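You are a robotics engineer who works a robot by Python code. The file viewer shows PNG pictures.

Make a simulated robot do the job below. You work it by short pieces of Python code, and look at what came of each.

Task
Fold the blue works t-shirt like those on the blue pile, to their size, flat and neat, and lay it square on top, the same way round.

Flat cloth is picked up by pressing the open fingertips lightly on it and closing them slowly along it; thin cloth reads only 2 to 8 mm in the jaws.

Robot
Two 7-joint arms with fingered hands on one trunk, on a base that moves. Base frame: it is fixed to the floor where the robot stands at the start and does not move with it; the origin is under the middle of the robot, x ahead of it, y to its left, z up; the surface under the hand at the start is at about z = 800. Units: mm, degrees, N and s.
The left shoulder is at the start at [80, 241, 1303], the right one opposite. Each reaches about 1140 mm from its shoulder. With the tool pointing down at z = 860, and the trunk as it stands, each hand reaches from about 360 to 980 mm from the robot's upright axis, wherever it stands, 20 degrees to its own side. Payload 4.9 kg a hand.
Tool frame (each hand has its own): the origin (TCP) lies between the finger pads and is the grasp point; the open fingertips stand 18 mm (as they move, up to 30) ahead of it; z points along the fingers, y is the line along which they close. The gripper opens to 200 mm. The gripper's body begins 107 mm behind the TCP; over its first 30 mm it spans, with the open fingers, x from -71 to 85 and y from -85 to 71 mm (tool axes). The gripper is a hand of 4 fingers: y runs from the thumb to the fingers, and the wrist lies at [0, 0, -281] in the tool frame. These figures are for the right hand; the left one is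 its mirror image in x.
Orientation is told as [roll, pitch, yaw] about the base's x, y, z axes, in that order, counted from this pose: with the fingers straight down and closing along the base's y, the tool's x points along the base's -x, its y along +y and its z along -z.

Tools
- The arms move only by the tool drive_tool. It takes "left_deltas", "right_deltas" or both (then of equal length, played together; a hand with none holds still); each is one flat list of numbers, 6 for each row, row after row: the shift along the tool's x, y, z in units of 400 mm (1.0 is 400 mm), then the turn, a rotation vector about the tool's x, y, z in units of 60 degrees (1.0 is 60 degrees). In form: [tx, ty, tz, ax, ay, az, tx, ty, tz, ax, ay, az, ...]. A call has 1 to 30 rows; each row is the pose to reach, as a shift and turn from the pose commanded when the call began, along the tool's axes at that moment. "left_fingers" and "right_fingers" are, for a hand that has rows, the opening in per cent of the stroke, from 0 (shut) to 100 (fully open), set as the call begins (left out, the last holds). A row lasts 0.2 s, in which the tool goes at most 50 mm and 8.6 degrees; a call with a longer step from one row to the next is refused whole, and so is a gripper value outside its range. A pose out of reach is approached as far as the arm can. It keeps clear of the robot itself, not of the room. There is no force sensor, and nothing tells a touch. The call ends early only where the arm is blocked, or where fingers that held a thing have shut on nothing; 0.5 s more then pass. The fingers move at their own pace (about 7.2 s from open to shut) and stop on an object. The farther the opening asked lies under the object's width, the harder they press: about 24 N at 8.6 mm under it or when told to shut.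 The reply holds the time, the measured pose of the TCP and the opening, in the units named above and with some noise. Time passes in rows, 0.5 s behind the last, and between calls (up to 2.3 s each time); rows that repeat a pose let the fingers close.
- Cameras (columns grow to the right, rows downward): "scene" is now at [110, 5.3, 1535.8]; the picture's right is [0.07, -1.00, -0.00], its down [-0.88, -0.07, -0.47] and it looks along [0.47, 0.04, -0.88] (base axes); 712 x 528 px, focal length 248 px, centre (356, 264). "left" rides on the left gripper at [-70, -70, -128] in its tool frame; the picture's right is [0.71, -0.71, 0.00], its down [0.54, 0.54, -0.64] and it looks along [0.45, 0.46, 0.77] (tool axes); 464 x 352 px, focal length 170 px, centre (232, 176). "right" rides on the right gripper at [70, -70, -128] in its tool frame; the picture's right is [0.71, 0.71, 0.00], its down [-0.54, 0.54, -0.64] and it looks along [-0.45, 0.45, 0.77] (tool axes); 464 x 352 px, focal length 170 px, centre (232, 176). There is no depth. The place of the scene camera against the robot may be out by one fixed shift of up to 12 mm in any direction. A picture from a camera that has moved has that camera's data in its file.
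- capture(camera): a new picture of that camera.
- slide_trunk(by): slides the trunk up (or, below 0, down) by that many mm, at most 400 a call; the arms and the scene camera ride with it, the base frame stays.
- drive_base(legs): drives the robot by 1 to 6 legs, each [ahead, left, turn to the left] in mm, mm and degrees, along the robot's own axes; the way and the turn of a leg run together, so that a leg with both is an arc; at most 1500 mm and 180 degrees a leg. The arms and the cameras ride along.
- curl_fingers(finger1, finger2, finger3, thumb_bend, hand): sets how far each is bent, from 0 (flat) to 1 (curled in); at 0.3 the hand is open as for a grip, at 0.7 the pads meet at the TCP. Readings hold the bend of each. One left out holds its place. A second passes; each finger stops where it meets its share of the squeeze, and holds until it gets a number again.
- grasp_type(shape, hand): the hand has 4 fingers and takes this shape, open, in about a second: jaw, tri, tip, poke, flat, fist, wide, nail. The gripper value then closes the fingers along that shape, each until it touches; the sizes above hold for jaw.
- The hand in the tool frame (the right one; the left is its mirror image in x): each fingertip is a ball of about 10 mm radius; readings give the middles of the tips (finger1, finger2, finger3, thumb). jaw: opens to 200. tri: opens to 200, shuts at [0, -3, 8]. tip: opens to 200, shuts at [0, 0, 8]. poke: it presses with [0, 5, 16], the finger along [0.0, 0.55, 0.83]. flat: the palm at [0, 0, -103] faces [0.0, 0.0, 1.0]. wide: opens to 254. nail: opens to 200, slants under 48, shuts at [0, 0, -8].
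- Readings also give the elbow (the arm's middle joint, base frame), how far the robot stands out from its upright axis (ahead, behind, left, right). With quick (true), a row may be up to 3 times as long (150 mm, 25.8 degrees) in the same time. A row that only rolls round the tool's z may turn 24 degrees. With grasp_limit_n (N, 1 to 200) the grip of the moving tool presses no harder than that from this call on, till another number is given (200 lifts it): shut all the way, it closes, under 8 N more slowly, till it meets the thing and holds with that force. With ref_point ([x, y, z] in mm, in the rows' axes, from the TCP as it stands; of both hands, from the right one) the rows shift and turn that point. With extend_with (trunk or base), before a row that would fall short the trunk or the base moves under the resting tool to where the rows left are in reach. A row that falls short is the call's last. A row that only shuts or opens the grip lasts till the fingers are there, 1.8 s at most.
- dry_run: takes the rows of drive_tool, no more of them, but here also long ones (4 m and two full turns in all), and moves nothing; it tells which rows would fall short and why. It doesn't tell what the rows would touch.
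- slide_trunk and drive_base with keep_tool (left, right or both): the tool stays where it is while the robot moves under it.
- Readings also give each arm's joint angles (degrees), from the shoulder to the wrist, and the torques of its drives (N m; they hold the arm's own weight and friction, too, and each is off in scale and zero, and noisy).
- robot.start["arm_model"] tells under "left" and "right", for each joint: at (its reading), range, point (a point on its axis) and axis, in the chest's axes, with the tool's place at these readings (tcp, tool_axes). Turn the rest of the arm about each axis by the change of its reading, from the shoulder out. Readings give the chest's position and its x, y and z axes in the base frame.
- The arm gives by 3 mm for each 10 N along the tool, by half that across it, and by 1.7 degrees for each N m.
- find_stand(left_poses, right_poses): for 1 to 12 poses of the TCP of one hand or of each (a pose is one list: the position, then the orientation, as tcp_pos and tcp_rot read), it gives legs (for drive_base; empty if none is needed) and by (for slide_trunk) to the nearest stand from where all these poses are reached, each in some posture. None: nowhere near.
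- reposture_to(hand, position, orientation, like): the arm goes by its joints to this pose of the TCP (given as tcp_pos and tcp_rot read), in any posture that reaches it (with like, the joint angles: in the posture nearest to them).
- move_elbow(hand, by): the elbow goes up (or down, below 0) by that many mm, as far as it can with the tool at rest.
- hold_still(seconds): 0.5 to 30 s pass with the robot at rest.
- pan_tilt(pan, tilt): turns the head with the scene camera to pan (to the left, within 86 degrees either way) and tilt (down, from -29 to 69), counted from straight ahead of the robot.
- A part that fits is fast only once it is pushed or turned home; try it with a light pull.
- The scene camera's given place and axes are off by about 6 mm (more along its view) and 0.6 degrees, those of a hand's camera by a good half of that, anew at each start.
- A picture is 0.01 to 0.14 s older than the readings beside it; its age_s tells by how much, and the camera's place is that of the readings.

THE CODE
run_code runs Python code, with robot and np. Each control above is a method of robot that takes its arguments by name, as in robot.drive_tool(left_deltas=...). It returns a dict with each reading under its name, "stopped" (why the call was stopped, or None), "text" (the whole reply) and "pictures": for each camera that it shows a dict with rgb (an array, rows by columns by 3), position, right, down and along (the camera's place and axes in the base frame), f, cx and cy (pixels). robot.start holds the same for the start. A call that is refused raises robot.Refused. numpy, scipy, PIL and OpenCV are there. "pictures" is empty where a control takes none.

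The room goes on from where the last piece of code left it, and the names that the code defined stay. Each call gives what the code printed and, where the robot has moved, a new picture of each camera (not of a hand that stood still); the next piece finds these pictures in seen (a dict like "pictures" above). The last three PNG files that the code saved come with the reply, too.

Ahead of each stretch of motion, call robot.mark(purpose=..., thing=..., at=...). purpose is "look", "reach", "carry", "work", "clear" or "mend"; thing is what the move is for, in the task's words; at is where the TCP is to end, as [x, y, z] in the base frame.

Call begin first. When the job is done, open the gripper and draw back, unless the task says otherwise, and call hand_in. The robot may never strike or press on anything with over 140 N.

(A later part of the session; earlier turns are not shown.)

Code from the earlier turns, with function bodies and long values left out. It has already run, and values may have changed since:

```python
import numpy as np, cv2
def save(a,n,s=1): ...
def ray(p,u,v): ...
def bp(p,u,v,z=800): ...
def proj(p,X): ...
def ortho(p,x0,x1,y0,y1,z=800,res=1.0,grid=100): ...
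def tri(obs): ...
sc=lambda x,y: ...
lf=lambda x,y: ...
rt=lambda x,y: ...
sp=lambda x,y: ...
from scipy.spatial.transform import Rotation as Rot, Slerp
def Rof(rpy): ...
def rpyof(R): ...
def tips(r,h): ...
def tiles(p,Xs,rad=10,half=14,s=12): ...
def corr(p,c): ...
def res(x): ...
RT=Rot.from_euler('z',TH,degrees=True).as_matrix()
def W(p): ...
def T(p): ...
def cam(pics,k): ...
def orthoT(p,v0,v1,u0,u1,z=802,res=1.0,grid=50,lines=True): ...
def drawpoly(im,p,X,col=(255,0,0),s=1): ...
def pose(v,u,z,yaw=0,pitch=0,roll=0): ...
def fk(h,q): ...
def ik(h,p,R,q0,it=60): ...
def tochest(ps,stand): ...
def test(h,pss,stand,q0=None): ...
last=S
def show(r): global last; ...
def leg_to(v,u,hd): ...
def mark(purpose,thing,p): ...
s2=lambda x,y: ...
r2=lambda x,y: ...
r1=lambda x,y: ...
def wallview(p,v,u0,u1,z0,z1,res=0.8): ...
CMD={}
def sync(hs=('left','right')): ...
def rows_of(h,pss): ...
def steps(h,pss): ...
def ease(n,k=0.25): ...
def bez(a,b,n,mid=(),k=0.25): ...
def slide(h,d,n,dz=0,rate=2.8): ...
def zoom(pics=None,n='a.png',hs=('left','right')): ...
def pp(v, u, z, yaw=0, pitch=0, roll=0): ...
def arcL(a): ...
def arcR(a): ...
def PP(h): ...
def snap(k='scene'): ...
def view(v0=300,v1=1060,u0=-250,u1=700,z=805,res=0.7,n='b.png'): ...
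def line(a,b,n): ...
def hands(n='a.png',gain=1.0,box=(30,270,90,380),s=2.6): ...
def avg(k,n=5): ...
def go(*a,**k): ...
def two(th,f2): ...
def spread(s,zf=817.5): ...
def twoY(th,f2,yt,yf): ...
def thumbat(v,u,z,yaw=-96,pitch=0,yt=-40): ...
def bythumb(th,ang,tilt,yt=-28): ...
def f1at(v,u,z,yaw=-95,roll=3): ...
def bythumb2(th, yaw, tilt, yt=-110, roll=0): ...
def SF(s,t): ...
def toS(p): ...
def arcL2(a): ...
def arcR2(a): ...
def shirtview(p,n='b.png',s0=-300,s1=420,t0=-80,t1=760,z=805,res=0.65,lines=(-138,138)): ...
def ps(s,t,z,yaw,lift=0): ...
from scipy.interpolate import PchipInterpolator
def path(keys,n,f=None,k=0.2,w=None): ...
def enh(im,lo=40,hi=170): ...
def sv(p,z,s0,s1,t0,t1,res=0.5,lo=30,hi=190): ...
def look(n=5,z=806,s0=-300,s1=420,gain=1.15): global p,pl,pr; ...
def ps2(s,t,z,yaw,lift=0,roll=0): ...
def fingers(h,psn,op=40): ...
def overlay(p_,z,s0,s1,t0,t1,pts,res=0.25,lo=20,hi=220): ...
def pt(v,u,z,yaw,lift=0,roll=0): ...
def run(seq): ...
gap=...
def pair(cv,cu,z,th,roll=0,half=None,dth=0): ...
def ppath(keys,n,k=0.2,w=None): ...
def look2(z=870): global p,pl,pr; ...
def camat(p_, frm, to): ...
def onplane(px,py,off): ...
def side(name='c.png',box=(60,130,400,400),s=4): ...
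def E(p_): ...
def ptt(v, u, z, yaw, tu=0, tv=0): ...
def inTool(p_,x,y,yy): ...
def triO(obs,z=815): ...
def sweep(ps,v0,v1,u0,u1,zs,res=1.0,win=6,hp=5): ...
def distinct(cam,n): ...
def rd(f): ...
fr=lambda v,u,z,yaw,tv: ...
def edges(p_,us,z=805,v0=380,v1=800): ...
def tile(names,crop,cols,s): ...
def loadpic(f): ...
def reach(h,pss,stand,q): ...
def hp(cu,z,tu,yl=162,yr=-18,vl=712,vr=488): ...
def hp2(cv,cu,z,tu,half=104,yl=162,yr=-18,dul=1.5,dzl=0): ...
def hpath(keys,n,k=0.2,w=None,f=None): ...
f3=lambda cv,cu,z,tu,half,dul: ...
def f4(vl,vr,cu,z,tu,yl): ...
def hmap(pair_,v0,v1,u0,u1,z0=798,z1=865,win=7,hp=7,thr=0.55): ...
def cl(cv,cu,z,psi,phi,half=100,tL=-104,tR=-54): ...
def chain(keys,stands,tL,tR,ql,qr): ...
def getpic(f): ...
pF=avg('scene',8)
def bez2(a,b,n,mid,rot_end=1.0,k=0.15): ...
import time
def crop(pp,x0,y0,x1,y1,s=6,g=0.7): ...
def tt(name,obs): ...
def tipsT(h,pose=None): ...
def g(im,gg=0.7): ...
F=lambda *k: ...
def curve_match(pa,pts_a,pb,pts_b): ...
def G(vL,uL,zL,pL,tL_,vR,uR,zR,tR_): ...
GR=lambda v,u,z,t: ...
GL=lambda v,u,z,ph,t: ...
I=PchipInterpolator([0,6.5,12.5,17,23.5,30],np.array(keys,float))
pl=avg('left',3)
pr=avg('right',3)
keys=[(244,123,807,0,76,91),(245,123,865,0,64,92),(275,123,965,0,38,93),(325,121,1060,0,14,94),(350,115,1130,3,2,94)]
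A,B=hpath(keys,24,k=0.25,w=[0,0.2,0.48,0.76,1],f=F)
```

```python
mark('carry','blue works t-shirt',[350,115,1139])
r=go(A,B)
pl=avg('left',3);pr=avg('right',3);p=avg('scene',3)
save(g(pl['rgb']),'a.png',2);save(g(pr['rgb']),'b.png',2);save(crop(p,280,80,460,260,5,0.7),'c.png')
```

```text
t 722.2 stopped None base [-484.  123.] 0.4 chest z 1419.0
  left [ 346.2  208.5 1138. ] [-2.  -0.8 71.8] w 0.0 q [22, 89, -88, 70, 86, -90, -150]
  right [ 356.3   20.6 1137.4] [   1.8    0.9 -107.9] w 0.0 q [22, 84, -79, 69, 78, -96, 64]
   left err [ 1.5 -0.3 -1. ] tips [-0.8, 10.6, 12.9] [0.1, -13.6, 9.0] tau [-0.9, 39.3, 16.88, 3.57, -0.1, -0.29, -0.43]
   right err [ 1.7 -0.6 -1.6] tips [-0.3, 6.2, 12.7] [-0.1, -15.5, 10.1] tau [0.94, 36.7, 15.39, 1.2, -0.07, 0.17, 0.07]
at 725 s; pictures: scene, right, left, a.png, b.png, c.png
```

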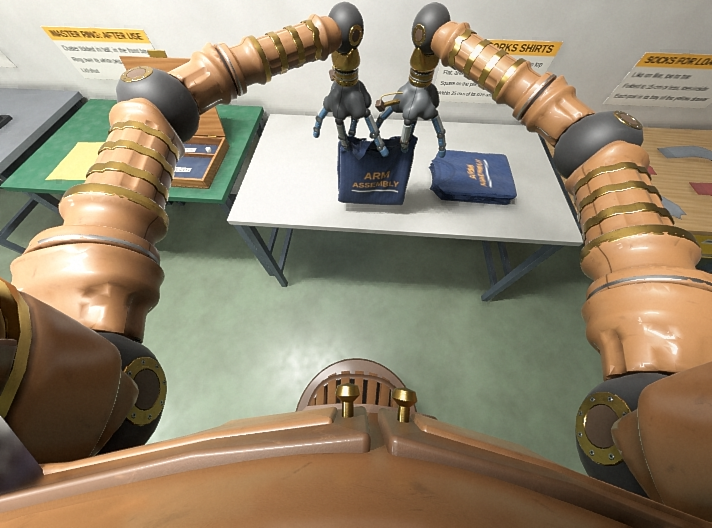

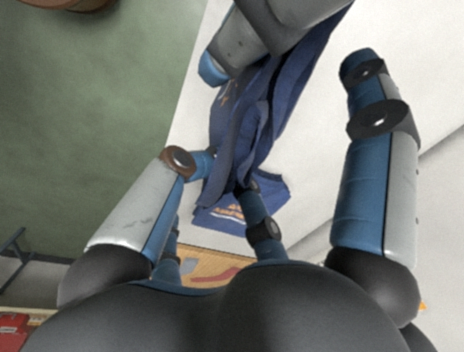

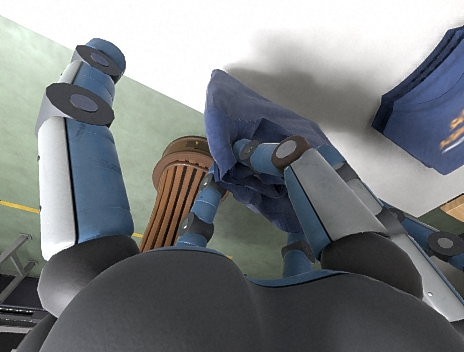

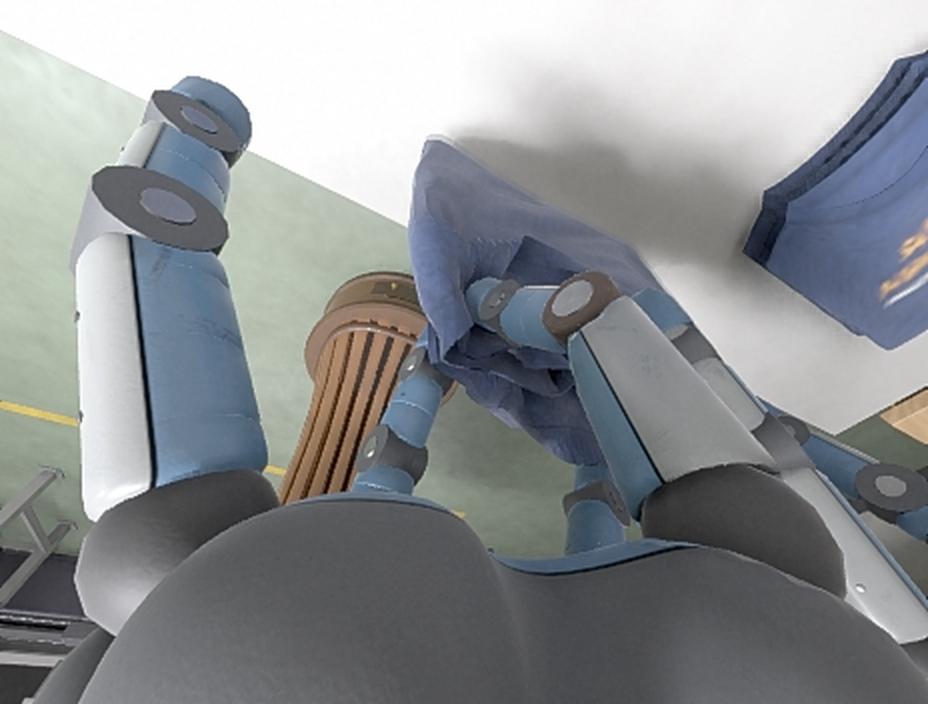

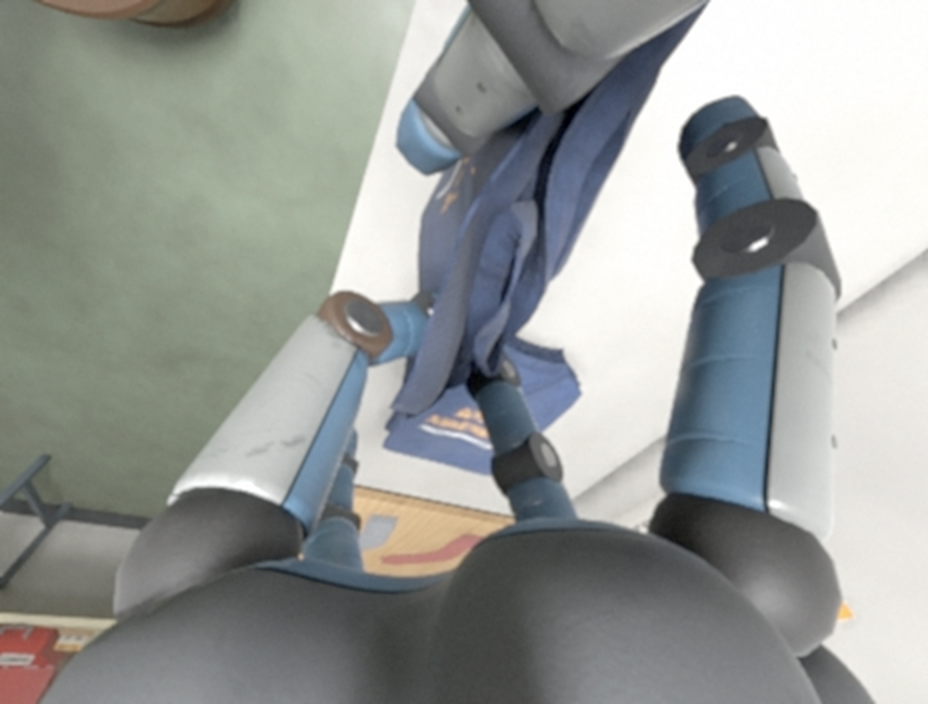

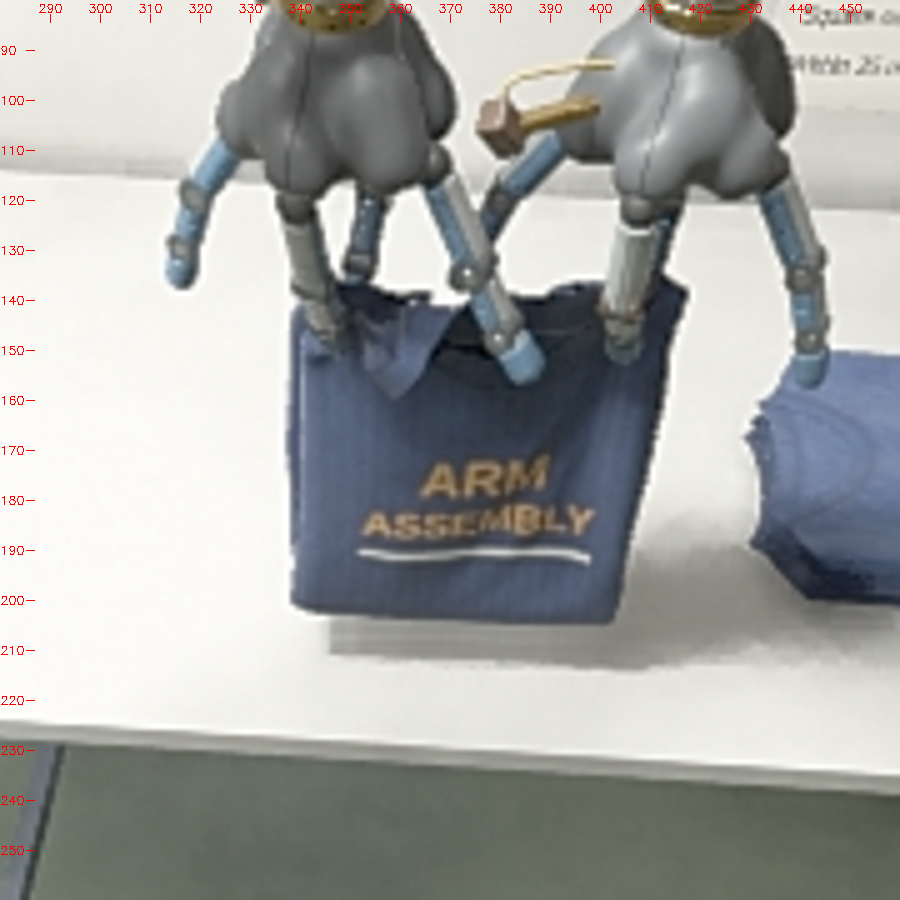

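```python
for h in ('left','right'): print(h,[j['range'] for j in robot.start['arm_model'][h]['joints']] if 'joints' in robot.start['arm_model'][h] else robot.start['arm_model'][h])
ql=np.array(last['left_joint angles'],float);qr=np.array(last['right_joint angles'],float)
S0=(-484,123,0.4,116);S1=(30,-250,18,116)
def rel2(k,Sa,Sb):
    # pose k seen from stand Sa -> same relative pose at stand Sb
    Ra=Rot.from_euler('z',Sa[2],degrees=True).as_matrix()[:2,:2];Rb=Rot.from_euler('z',Sb[2],degrees=True).as_matrix()[:2,:2]
    q=Rb@Ra.T@(np.array(k[:2])-Sa[:2])+Sb[:2]
    return (round(q[0]),round(q[1]),k[2],k[3]-Sa[2]+Sb[2],*k[4:])
kend=rel2((578,-470,1185,90,0,94),S1,S0);print(kend)
ks=[(350,115,1130,3,2,94),(280,10,1170,20,0,94),(150,-130,1185,45,0,94),kend]
a,b=chain(ks,[S0]*4,69,-111,ql,qr)
ks2=[(578,-487,1185,90,0,94),(578,-470,1140,90,-8,94),(578,-350,1090,90,-30,94),(578,-255,970,90,-48,94),(578,-230,890,90,-58,94),(578,-230,890,90,-70,94),(578,-140,900,90,-60,94)]
chain(ks2,[S1]*7,69,-111,a,b)
```

```text
left {'at': [50.42, 77.25, -67.49, 112.58, 85.86, -115.31, 148.69], 'range': [[-107.0, 107.0], [-66.0, 124.0], [-147.0, 147.0], [2.0, 147.0], [-164.0, 164.0], [-115.0, 115.0], [-172.0, 172.0]], 'point': [[73.5, 241.2, 110.8], [74.0, 241.1, 0.5], [157.5, 342.0, -28.8], [384.0, 555.6, -81.4], [481.6, 474.1, -26.7], [612.5, 257.4, 94.5], [613.2, 257.4, 24.5]], 'axis': [[-0.0046, 0.0002, 1.0], [0.7707, -0.6372, 0.0037], [-0.6225, -0.7517, 0.2179], [0.1693, -0.4012, -0.9002], [-0.4665, 0.772, -0.4318], [-0.8537, -0.5207, -0.0086], [-0.0098, -0.0005, 1.0]], 'slides': [False, False, False, False, False, False, False], 'tcp': [615.3, 257.5, -186.2], 'tool_axes': [[-1.0, -0.0012, -0.0098], [-0.0012, 1.0, 0.0005], [0.0098, 0.0005, -1.0]]}
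right {'at': [55.34, 78.95, -66.89, 115.21, 89.36, -115.29, -32.61], 'range': [[-107.0, 107.0], [-66.0, 124.0], [-147.0, 147.0], [2.0, 147.0], [-164.0, 164.0], [-115.0, 115.0], [-172.0, 172.0]], 'point': [[73.5, -240.7, 110.8], [74.0, -240.7, 0.5], [149.0, -349.0, -24.8], [357.0, -582.7, -67.8], [455.9, -504.2, -11.0], [591.6, -290.6, 110.4], [592.1, -290.4, 40.4]], 'axis': [[0.0046, -0.0002, -1.0], [-0.8226, -0.5686, -0.0037], [0.559, -0.8074, -0.1889], [-0.2268, -0.368, 0.9017], [0.4835, 0.7612, 0.4322], [0.8429, -0.5381, 0.0048], [0.0071, 0.002, -1.0]], 'slides': [False, False, False, False, False, False, False], 'tcp': [593.5, -290.0, -170.3], 'tool_axes': [[-1.0, -0.001, -0.0071], [-0.001, 1.0, 0.002], [0.0071, 0.002, -1.0]]}
(-28, -252, 1185, 72.4, 0, 94)
(350, 115, 1130, 3, 2, 94) (-484, 123, 0.4, 116) L [21, 88, -88, 69, 86, -90, -150] 0 0 R [22, 83, -80, 68, 78, -96, 63] 0 0
(280, 10, 1170, 20, 0, 94) (-484, 123, 0.4, 116) L [16, 90, -86, 81, 90, -95, -116] 0 0 R [34, 85, -78, 79, 83, -100, 45] 0 0
(150, -130, 1185, 45, 0, 94) (-484, 123, 0.4, 116) L [3, 91, -85, 93, 92, -95, -66] 0 0 R [53, 84, -78, 98, 86, -103, 20] 0 0
(-28, -252, 1185, 72.4, 0, 94) (-484, 123, 0.4, 116) L [-20, 93, -86, 92, 93, -94, -16] 0 0 R [75, 81, -77, 121, 90, -106, -6] 0 0
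(578, -487, 1185, 90, 0, 94) (30, -250, 18, 116) L [-23, 93, -86, 89, 93, -94, -17] 0 0 R [77, 81, -77, 121, 89, -106, -8] 0 0
(578, -470, 1140, 90, -8, 94) (30, -250, 18, 116) L [-15, 87, -87, 98, 87, -85, -16] 0 0 R [72, 82, -84, 122, 83, -107, -3] 0 0
(578, -350, 1090, 90, -30, 94) (30, -250, 18, 116) L [15, 74, -90, 120, 78, -68, -25] 0 0 R [44, 86, -98, 111, 82, -114, 16] 0 0
(578, -255, 970, 90, -48, 94) (30, -250, 18, 116) L [41, 59, -106, 117, 83, -50, -59] 0 0 R [18, 81, -114, 85, 82, -114, 19] 0 0
(578, -230, 890, 90, -58, 94) (30, -250, 18, 116) L [51, 50, -113, 105, 96, -47, -87] 0 0 R [4, 73, -120, 63, 80, -114, 14] 0 0
(578, -230, 890, 90, -70, 94) (30, -250, 18, 116) L [56, 42, -112, 98, 110, -52, -105] 0 0 R [-9, 73, -136, 48, 93, -114, 7] 0 0
(578, -140, 900, 90, -60, 94) (30, -250, 18, 116) L [60, 52, -113, 104, 107, -53, -99] 0 0 R [-15, 75, -130, 40, 95, -111, 4] 0 0
at 725 s; pictures: none, as the robot has not moved
```

```python
rng=np.array(robot.start['arm_model']['left']['range'])
def test(S,verbose=False):
    kend=rel2((578,-485,1185,90,0,94),S,S0)
    k0_=np.array((350,115,1130,3,2,94),float)
    a,b=ql.copy(),qr.copy();worst=999;err=0;wj=None
    seq=[(tuple(k0_+(np.array(kend)-k0_)*w),S0) for w in (0.25,0.5,0.75,1)]+[(k,S) for k in ks2[:6]]
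    for k,st in seq:
        A_,B_=F(*k)
        a,e1,r1=ik('left',*tochest(A_,st),a);b,e2,r2=ik('right',*tochest(B_,st),b)
        err=max(err,e1,e2,r1,r2)
        for nm,q in (('L',a),('R',b)):
            m=np.minimum(q-rng[:,0],rng[:,1]-q)
            if m.min()<worst: worst=m.min();wj=(nm,int(m.argmin())+1)
    return round(worst),wj,round(err),kend[:4]
t0=time.time()
for u in (-250,-150,-50,50):
    for hd in (-20,0,18):
        print(u,hd,test((20,u,hd,116)))
        if time.time()-t0>100: break
```

```text
-250 -20 (1, ('L', 1), 75, (121, 97, 1185, 110.4))
-250 0 (1, ('R', 4), 17, (76, -108, 1185, 90.4))
-250 18 (1, ('R', 6), 0, (-23, -270, 1185, 72.4))
-150 -20 (1, ('L', 3), 34, (156, 4, 1185, 110.4))
-150 0 (1, ('R', 6), 0, (76, -208, 1185, 90.4))
-150 18 (1, ('R', 6), 0, (-53, -365, 1185, 72.4))
-50 -20 (5, ('R', 6), 0, (191, -90, 1185, 110.4))
-50 0 (1, ('R', 6), 0, (77, -308, 1185, 90.4))
-50 18 (1, ('R', 6), 0, (-84, -460, 1185, 72.4))
50 -20 (4, ('R', 6), 0, (225, -184, 1185, 110.4))
50 0 (1, ('L', 4), 169, (78, -408, 1185, 90.4))
50 18 (1, ('R', 6), 46, (-114, -556, 1185, 72.4))
at 725 s; pictures: none, as the robot has not moved
```

```python
kend=rel2((578,-485,1188,90,0,94),S1,S0)
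A,B=hpath([(350,115,1130,3,2,94),(270,10,1172,22,0,94),(140,-125,1188,46,0,94),kend],26,k=0.35,f=F)
go(A,B,dry=True)
mark('carry','blue works t-shirt',[578,-485,1197])
r=go(A,B)
if not r['stopped']:
    leg=leg_to(30,-250,18);print(leg)
    show(robot.drive_base(legs=[leg]));sync()
    print(last['left_fingertips'],last['right_fingertips'])
pl=avg('left',3);pr=avg('right',3);p=avg('scene',3)
save(g(p['rgb']),'a.png',2)
```

```text
[(np.float64(41.0), np.float64(4.1)), (np.float64(27.6), np.float64(4.1))]
every row is in reach
left fingertips at the last pose, as now bent (base frame): [[-260.0, -74.0, 1190.0], [-213.0, -180.0, 1183.0], [-144.0, -282.0, 1192.0], [-191.0, -167.0, 1187.0]]
right fingertips at the last pose, as now bent (base frame): [[-115.0, -194.0, 1189.0], [-52.0, -292.0, 1184.0], [-2.0, -396.0, 1188.0], [-72.0, -303.0, 1186.0]]
t 734.5 stopped None base [-484.  123.] 0.4 chest z 1419.2
  left [-122.9 -238.1 1195.7] [  0.2   0.  141.5] w 0.0 q [-21, 94, -87, 91, 94, -93, -16]
  right [  56.8 -295.4 1196.1] [ -0.1   0.  -38.5] w 0.0 q [78, 88, -80, 122, 93, -99, -7]
   left err [-0.3  0.5 -1.3] tips [-5.0, 9.8, 11.4] [0.1, -13.6, 9.0] tau [-2.02, 32.92, 18.46, 2.53, 0.2, -0.4, -0.4]
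   right err [ 0.2  0.  -0.9] tips [-1.6, 7.1, 11.5] [-0.1, -15.5, 10.1] tau [-0.01, 26.05, 15.9, -1.98, -0.09, 0.07, -0.06]
[449.48614246222616, -452.60314336051493, 17.55]
t 738.9 stopped None base [  26. -273.] 16.8 chest z 1419.1
  left [ 478.8 -514.4 1195.7] [ 1.00e-01 -1.00e-01  1.58e+02] w 0.0 q [-21, 94, -87, 91, 94, -93, -16]
  right [ 668.1 -518.  1195.8] [  0.    0.2 -22. ] w 0.0 q [78, 88, -80, 122, 94, -99, -7]
[[-114.9, 0.8, 6.2], [-5.0, 9.8, 11.4], [122.1, -0.1, 4.1], [0.1, -13.6, 9.0]] [[115.6, 0.3, 7.0], [-1.6, 7.1, 11.5], [-114.8, 1.2, 7.2], [-0.1, -15.5, 10.1]]
at 739 s; pictures: scene, right, left, a.png
```

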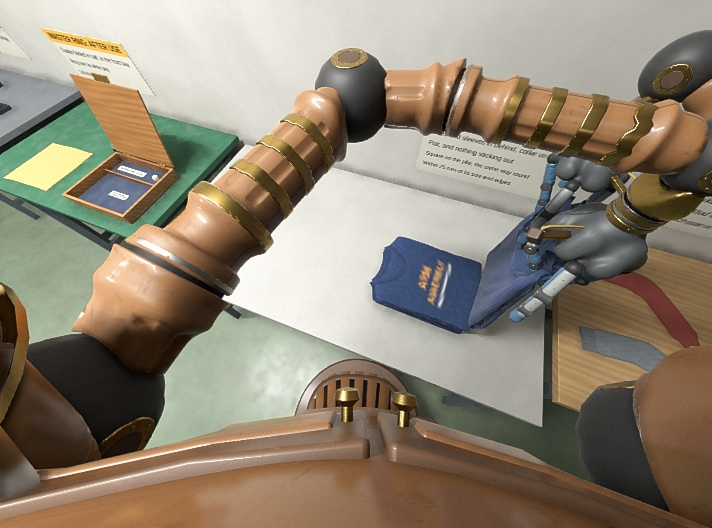

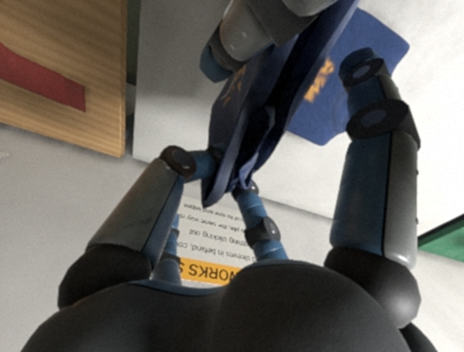

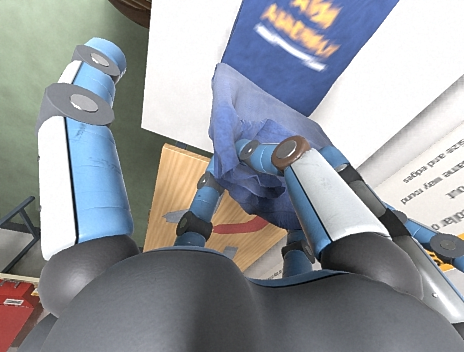

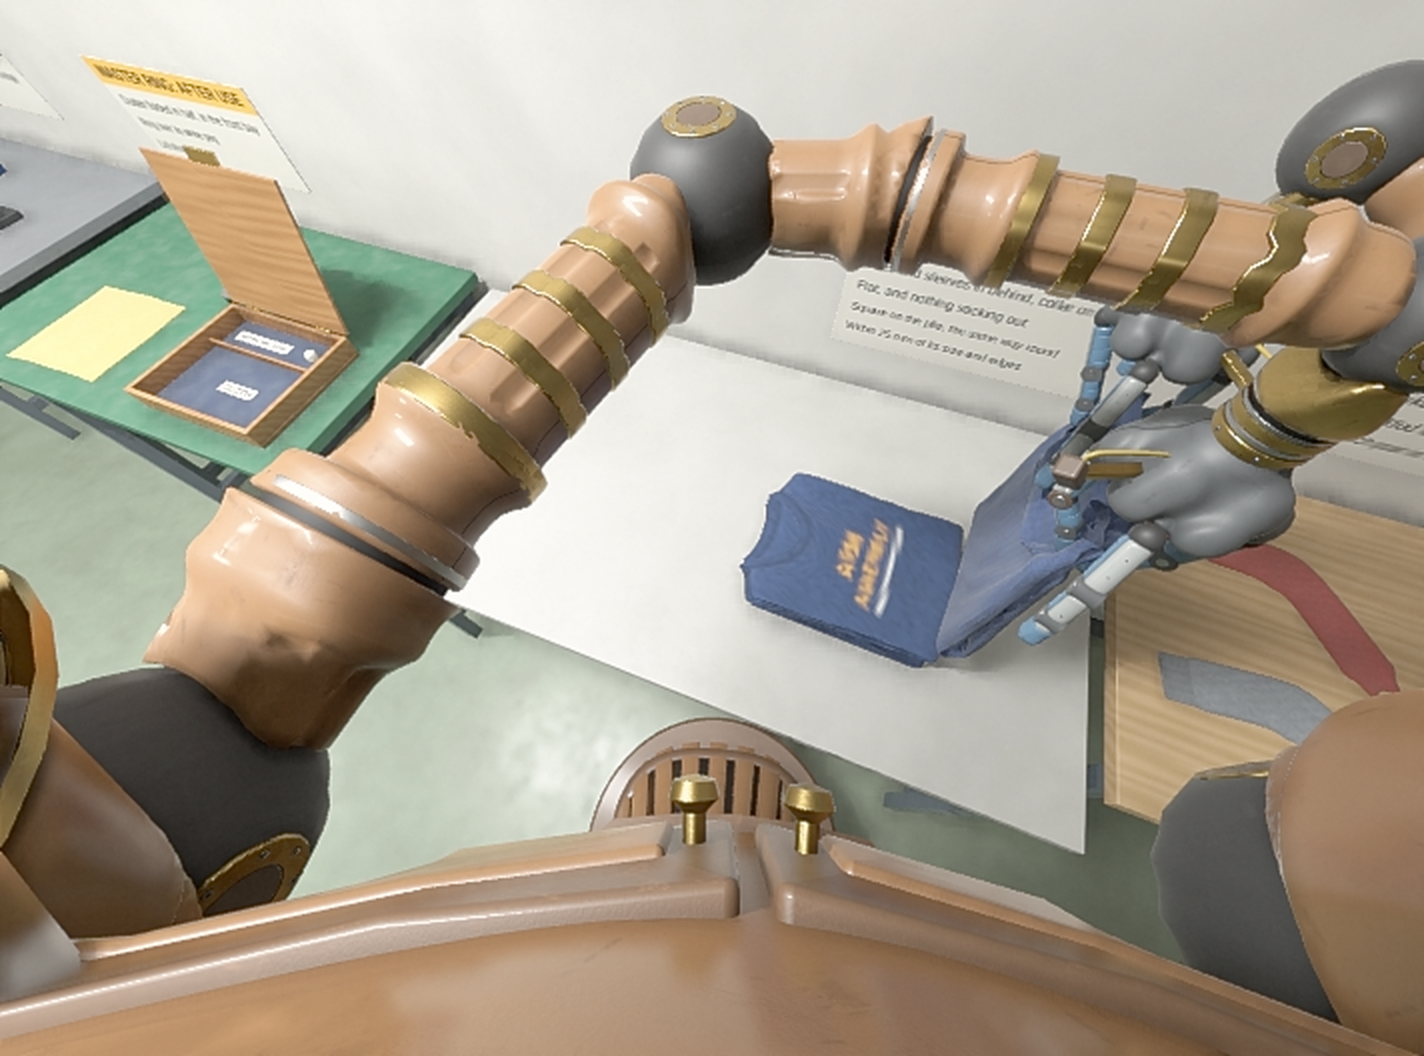

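```python
pl=avg('left');pr=avg('right');p=avg('scene')
pS,plS,prS=p,pl,pr
save(np.hstack([g(orthoT(q,400,760,-560,-110,852,0.75,grid=50)) for q in (p,pl)]),'a.png')
save(crop(p,440,200,570,350,7,0.7),'b.png');save(crop(pl,190,40,370,220,6,0.7),'c.png')
print(T(p['position']).round(),T(pl['position']).round(),T(pr['position']).round())
```

```text
[ 138. -240. 1655.] [ 441. -425. 1324.] [ 576. -559. 1323.]
at 739 s; pictures: a.png, b.png, c.png
```

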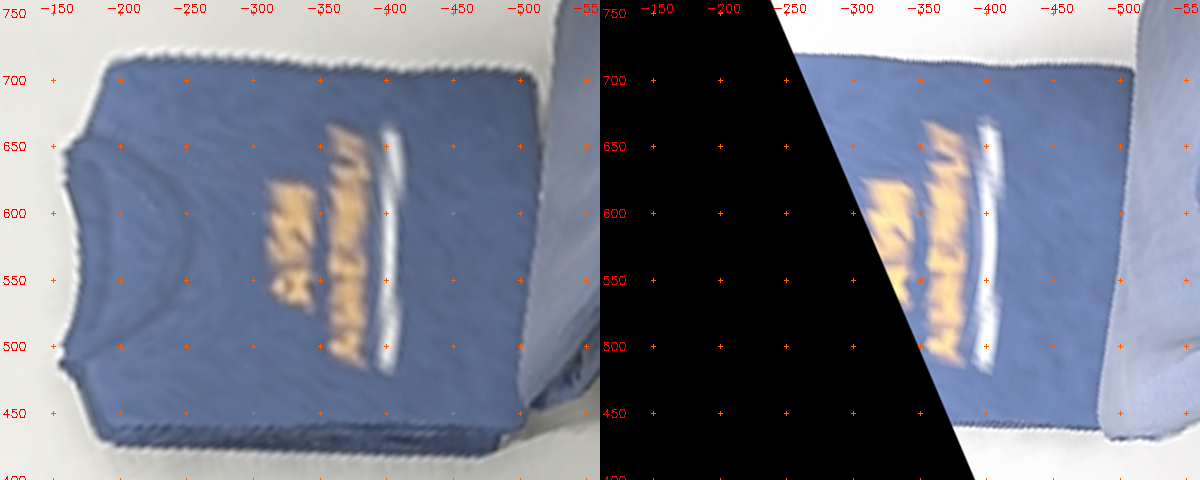

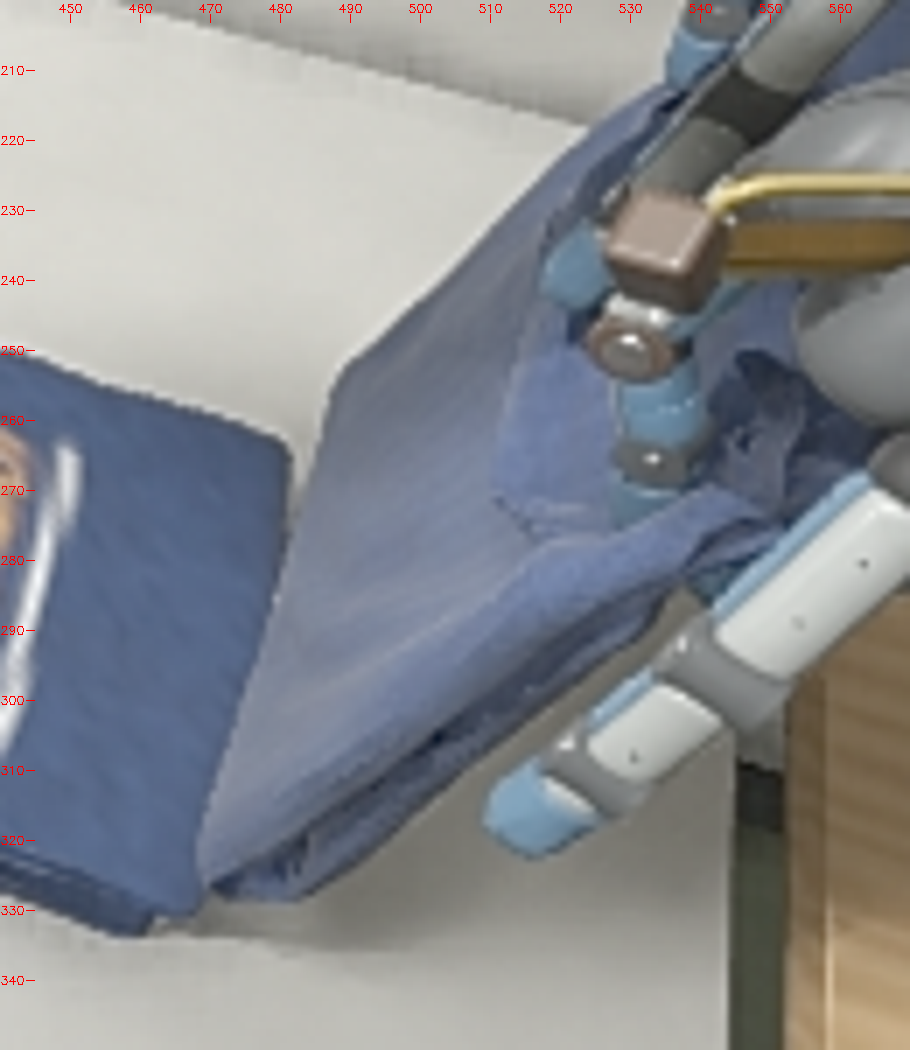

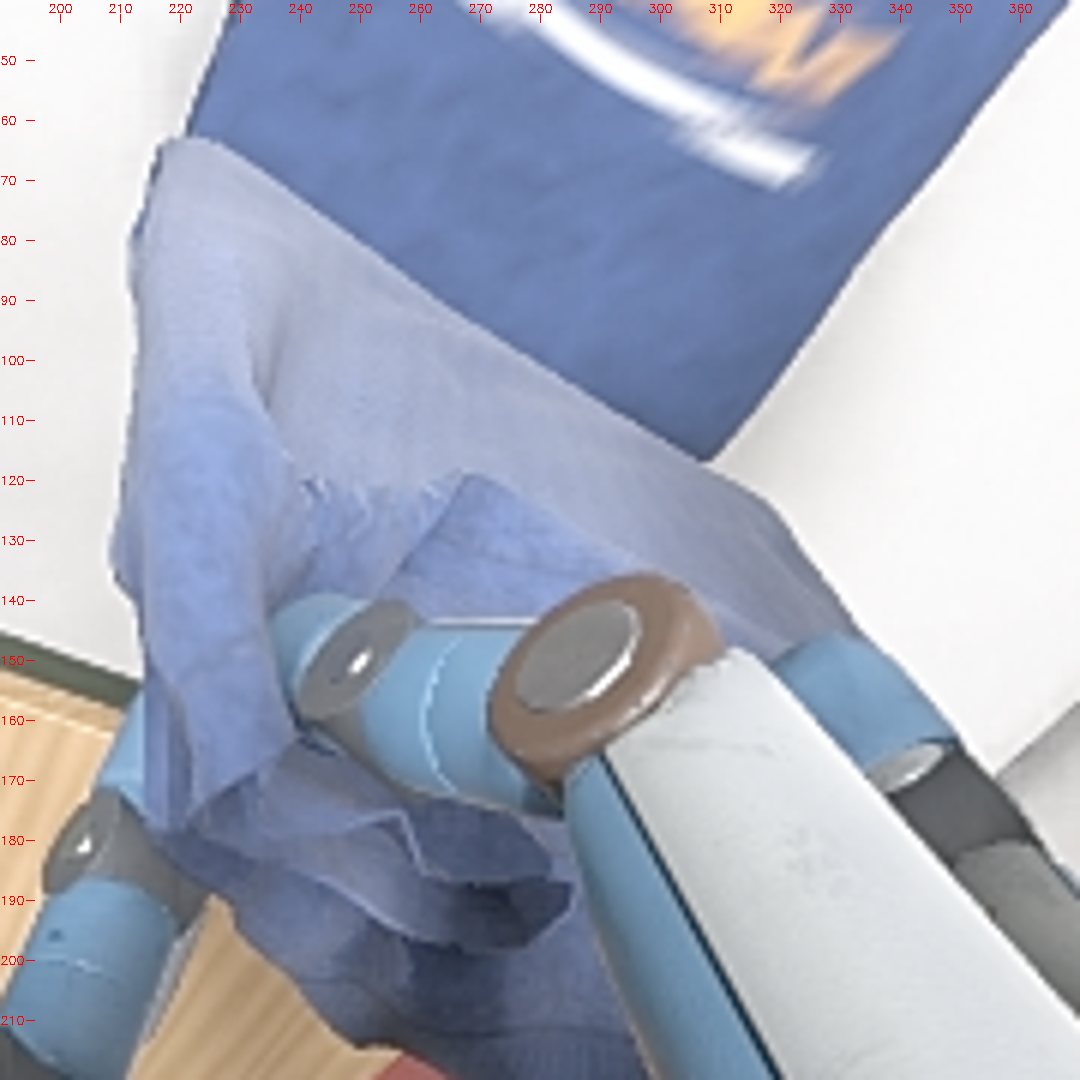

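```python
tt('near corner',[(p,468.5,326),(pl,218,63.5)])
tt('far corner',[(p,488,254),(pl,317,123)])
tt('lip corner',[(p,511,271),(pl,241,120)])
tt('pile far corner',[(p,481,264),(pl,309,116)])
print(T(CMD['left'][0]).round(1),T(CMD['right'][0]).round(1))
# view of the hanging packet in the v-z plane
def orthoVZ(pp,v0,v1,z0,z1,u,res=0.75):
    zs=np.arange(z1,z0,-res);vs=np.arange(v0,v1,res);Z,V=np.meshgrid(zs,vs,indexing='ij')
    uv=proj(pp,W(np.stack([V,np.full_like(V,u),Z],-1))).astype(np.float32)-0.5
    im=cv2.remap(np.ascontiguousarray(pp['rgb']),uv[...,0],uv[...,1],cv2.INTER_CUBIC)
    for z in range(int(np.ceil(z0/50))*50,z1,50):
        cv2.putText(im,str(z),(2,int((z1-z)/res)+4),0,0.4,(255,0,0),1)
        for v in range(int(np.ceil(v0/50))*50,v1,50):
            cv2.drawMarker(im,(int((v-v0)/res),int((z1-z)/res)),(255,60,0),cv2.MARKER_CROSS,5,1);cv2.putText(im,str(v),(int((v-v0)/res)-12,12),0,0.4,(255,0,0),1)
    return im
save(np.hstack([g(orthoVZ(p,380,780,860,1260,u)) for u in (-500,-515)]),'a.png')
```

```text
near corner [ 433. -482.  910.] [array([-0.2, -0.2]), array([-0.2,  0.3])]
far corner [ 688. -497.  939.] [array([0. , 0.1]), array([ 0.1, -0. ])]
lip corner [ 470. -464. 1190.] [array([3.8, 1.2]), array([ 5.2, -8. ])]
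pile far corner [ 707. -508.  850.] [array([-0.4, -0.8]), array([-1.3,  0.2])]
[ 478.8 -514.4 1195.7] [ 668.1 -518.  1195.8]
at 739 s; pictures: a.png
```

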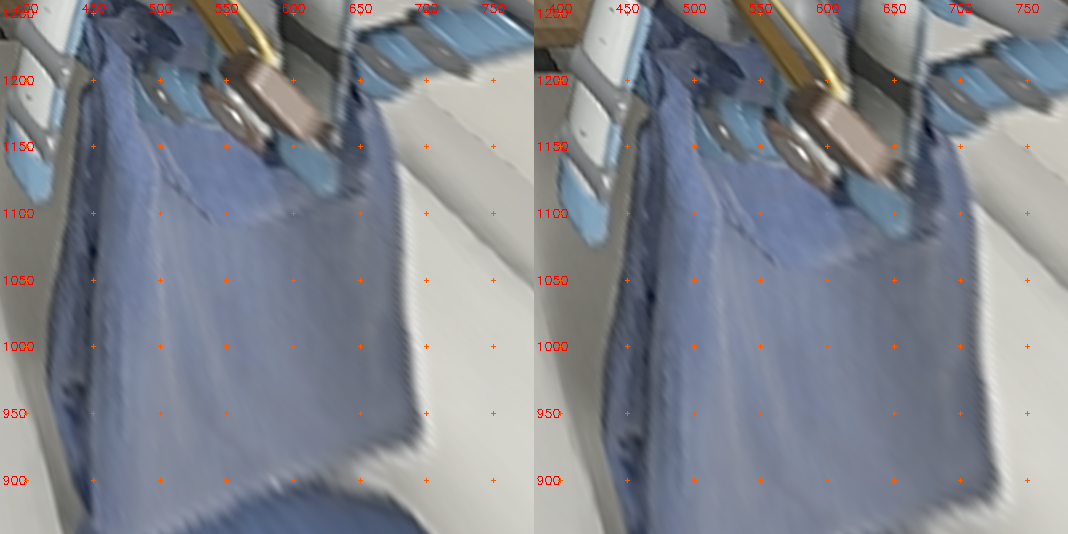

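```python
def atv(pp,x,y,vv):
    d=RT.T@ray(pp,x,y);o=T(pp['position']);return (o+d*(vv-o[0])/d[0]).round()
for vv in (335,350,365):
    print(vv,[atv(pF,x,y,vv).tolist() for x,y in ((338.5,201),(403,204.5),(337,165),(408,172),(338.5,143),(417.5,137))])
print('clamp check',[proj(pF,W(q)).round(1) for q in ((333,215,1130),(343,20,1130))])
print(T(pF['position']))
save(crop(pr,180,0,420,220,4,0.6),'a.png')
```

```text
335 [[335.0, 258.0, 878.0], [335.0, -7.0, 879.0], [335.0, 252.0, 1058.0], [335.0, 3.0, 1044.0], [335.0, 241.0, 1144.0], [335.0, -2.0, 1177.0]]
350 [[350.0, 261.0, 861.0], [350.0, -10.0, 863.0], [350.0, 254.0, 1046.0], [350.0, -0.0, 1031.0], [350.0, 243.0, 1133.0], [350.0, -5.0, 1167.0]]
365 [[365.0, 264.0, 845.0], [365.0, -13.0, 846.0], [365.0, 257.0, 1033.0], [365.0, -3.0, 1018.0], [365.0, 246.0, 1122.0], [365.0, -8.0, 1157.0]]
clamp check [array([346.7, 147.7]), array([407.4, 148.6])]
[-372.33733898  128.64241842 1655.15636642]
at 739 s; pictures: a.png
```

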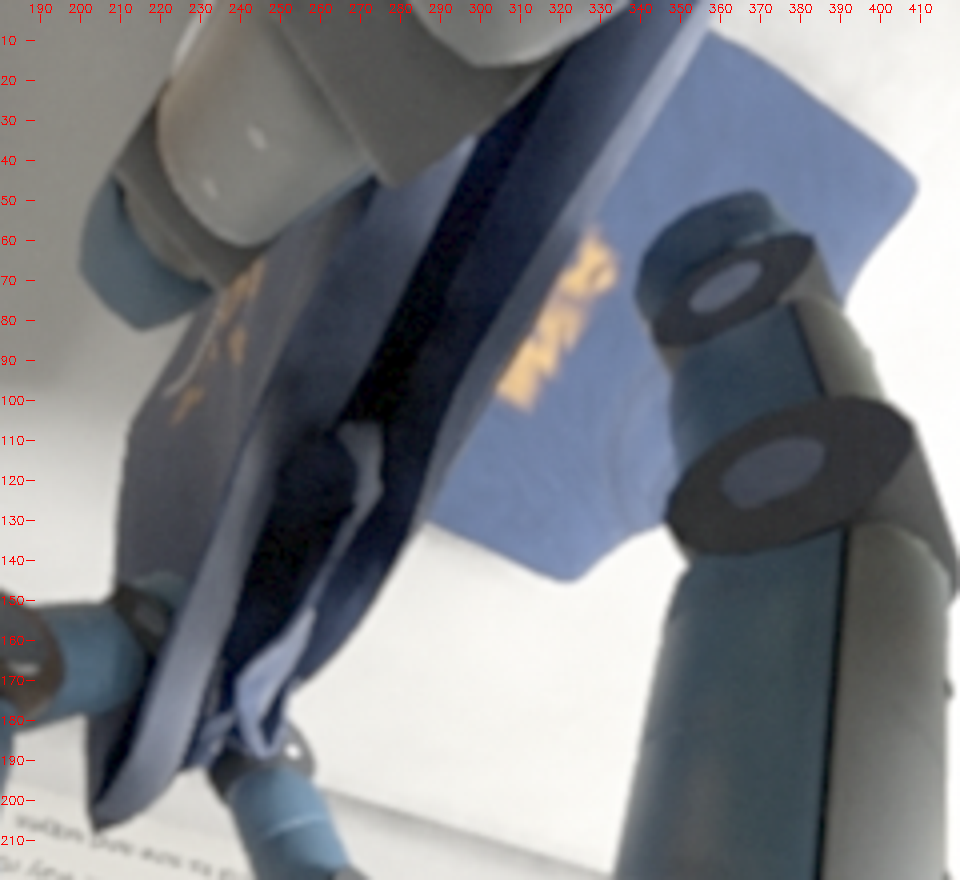

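```python
k_now=(573.5,-516.2,1186.8,88.9,0,94.6)
keys=[k_now,(584,-514,1152,91.5,-1,92.5),(585,-506,1126,92,-4,92),(585,-465,1104,92,-10,92),(585,-408,1074,91.5,-18,92),(585,-338,1022,91,-28,92)]
A,B=hpath(keys,24,k=0.2,w=[0,0.2,0.35,0.55,0.75,1],f=F)
keys2=[keys[-1],(585,-288,972,90.5,-40,92),(585,-255,927,90,-52,92),(585,-235,896,90,-61,92)]
A2,B2=hpath(keys2,6,k=0.2,f=F)
go(A+A2,B+B2,dry=True)
```

```text
[(np.float64(42.6), np.float64(7.4)), (np.float64(42.0), np.float64(7.4))]
every row is in reach
left fingertips at the last pose, as now bent (base frame): [[277.0, -343.0, 861.0], [359.0, -408.0, 901.0], [468.0, -464.0, 937.0], [375.0, -401.0, 884.0]]
right fingertips at the last pose, as now bent (base frame): [[447.0, -413.0, 859.0], [543.0, -476.0, 888.0], [631.0, -532.0, 932.0], [530.0, -479.0, 907.0]]
at 739 s; pictures: scene
```

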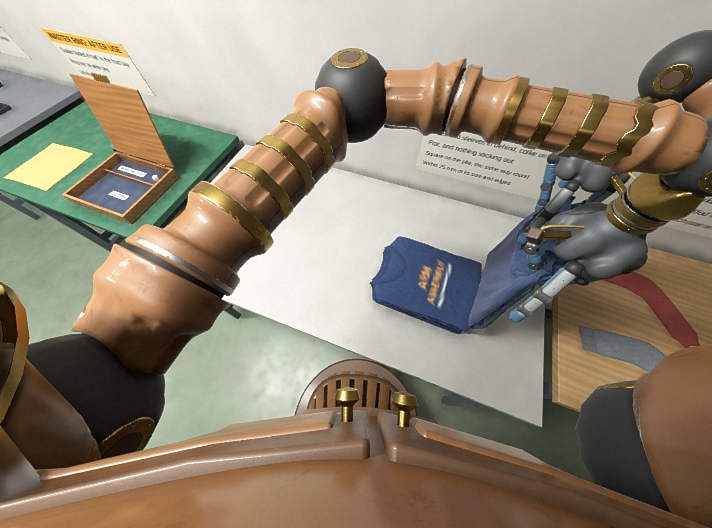

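```python
A,B=hpath(keys[:5],18,k=0.25,w=[0,0.27,0.47,0.73,1],f=F)
mark('carry','blue works t-shirt',[585,-227,900])
r=go(A,B)
pl=avg('left');pr=avg('right');p=avg('scene')
save(crop(p,360,180,560,360,5,0.7),'a.png');save(g(pl['rgb']),'b.png',2);save(g(pr['rgb']),'c.png',2)
```

```text
t 744.2 stopped None base [  26. -273.] 16.8 chest z 1420.2
  left [ 493.  -407.5 1082.5] [ 16.6   6.4 161.7] w 0.0 q [3, 81, -92, 113, 79, -74, -16]
  right [ 677.4 -402.1 1082. ] [-16.7  -6.5 -18.3] w 0.0 q [53, 91, -100, 116, 83, -98, 10]
   left err [ 0.   0.2 -0.1] tips [-5.6, 11.4, 11.9] [0.1, -13.6, 9.0] tau [-1.83, 28.39, 18.97, 5.95, -0.06, 0.24, -0.28]
   right err [ 0.5  0.7 -0.6] tips [-1.6, 7.1, 11.5] [-0.1, -15.5, 10.1] tau [0.41, 26.54, 14.93, -1.11, -0.19, -0.53, -0.21]
at 744 s; pictures: scene, right, left, a.png, b.png, c.png
```

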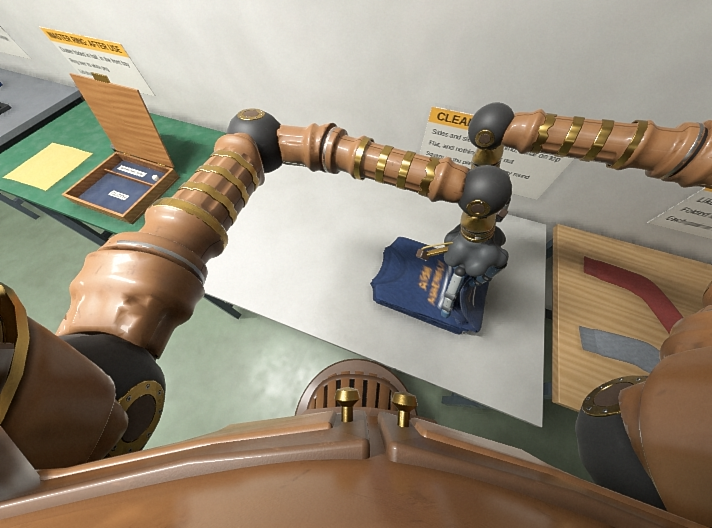

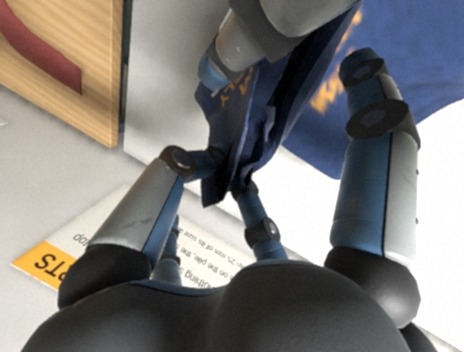

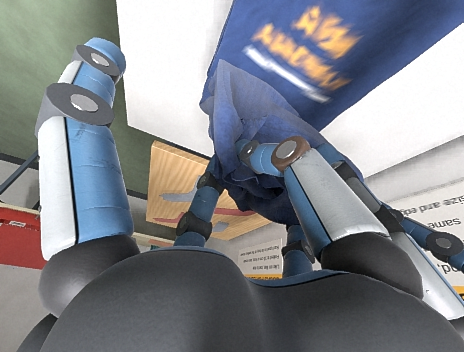

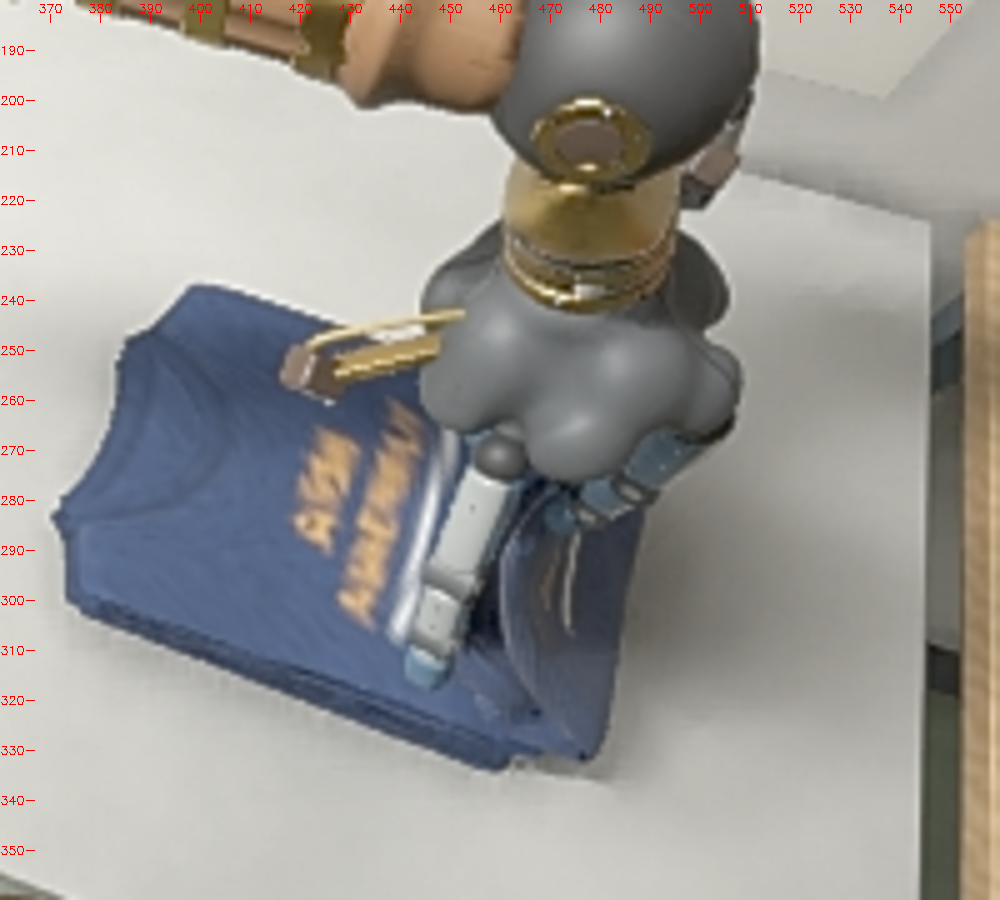

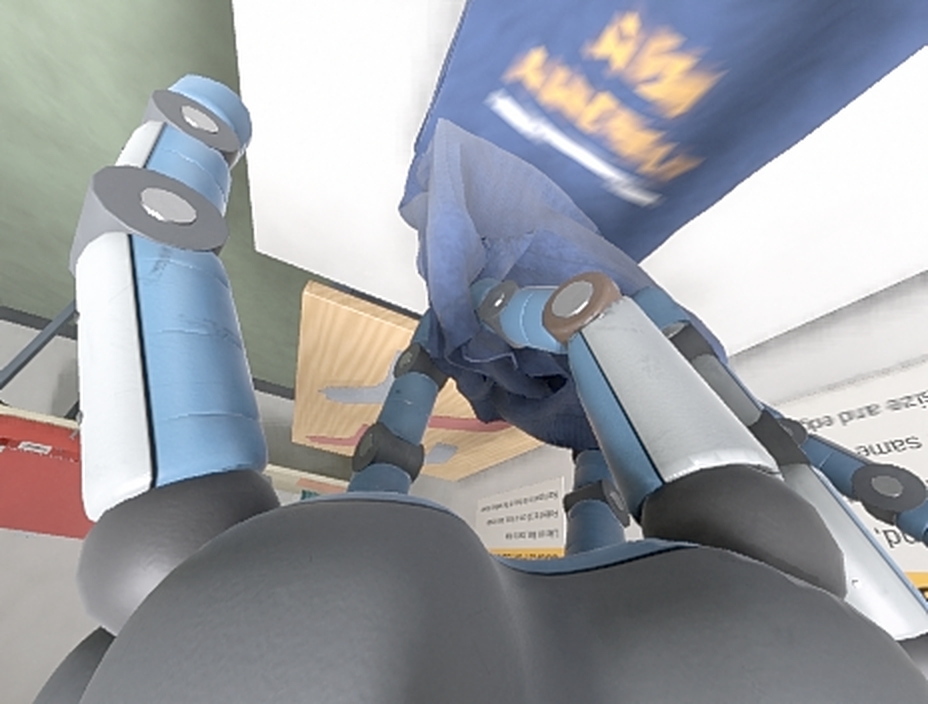

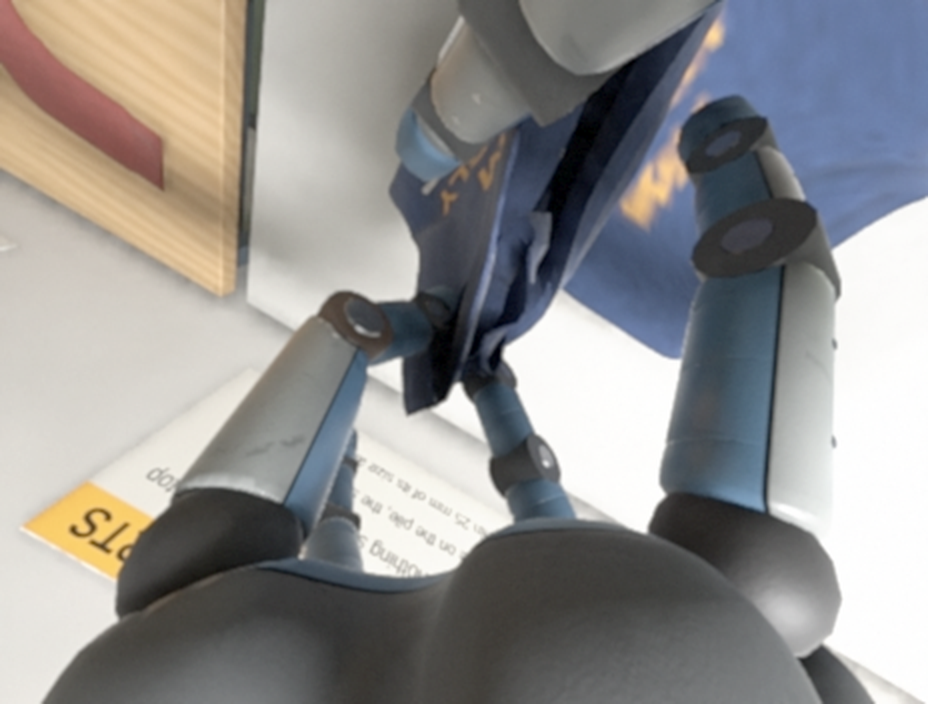

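```python
tt('near corner',[(p,478,331),(pl,200,103)])
tt('hem bulge near',[(p,459,323),(pl,220,60)])
for z in (855,870,885,900): print(z,T(bp(p,478,331,z)).round(),T(bp(p,488.5,283,z)).round(),T(bp(pr,194.5,96,z)).round())
save(np.hstack([g(orthoT(q,400,760,-560,-310,865,0.6,grid=50)) for q in (p,pl,pr)]),'a.png')
save(crop(p,430,260,510,345,11,0.6),'b.png')
```

```text
near corner [ 444. -525.  865.] [array([-0.7,  0.4]), array([0.4, 1.2])]
hem bulge near [ 457. -462.  827.] [array([-5.1,  0.7]), array([-0.3, 10.1])]
855 [ 450. -531.  855.] [ 634. -542.  855.] [ 715. -554.  855.]
870 [ 444. -525.  870.] [ 624. -536.  870.] [ 709. -547.  870.]
885 [ 439. -520.  885.] [ 615. -530.  885.] [ 704. -541.  885.]
900 [ 433. -514.  900.] [ 606. -525.  900.] [ 699. -535.  900.]
at 744 s; pictures: a.png, b.png
```

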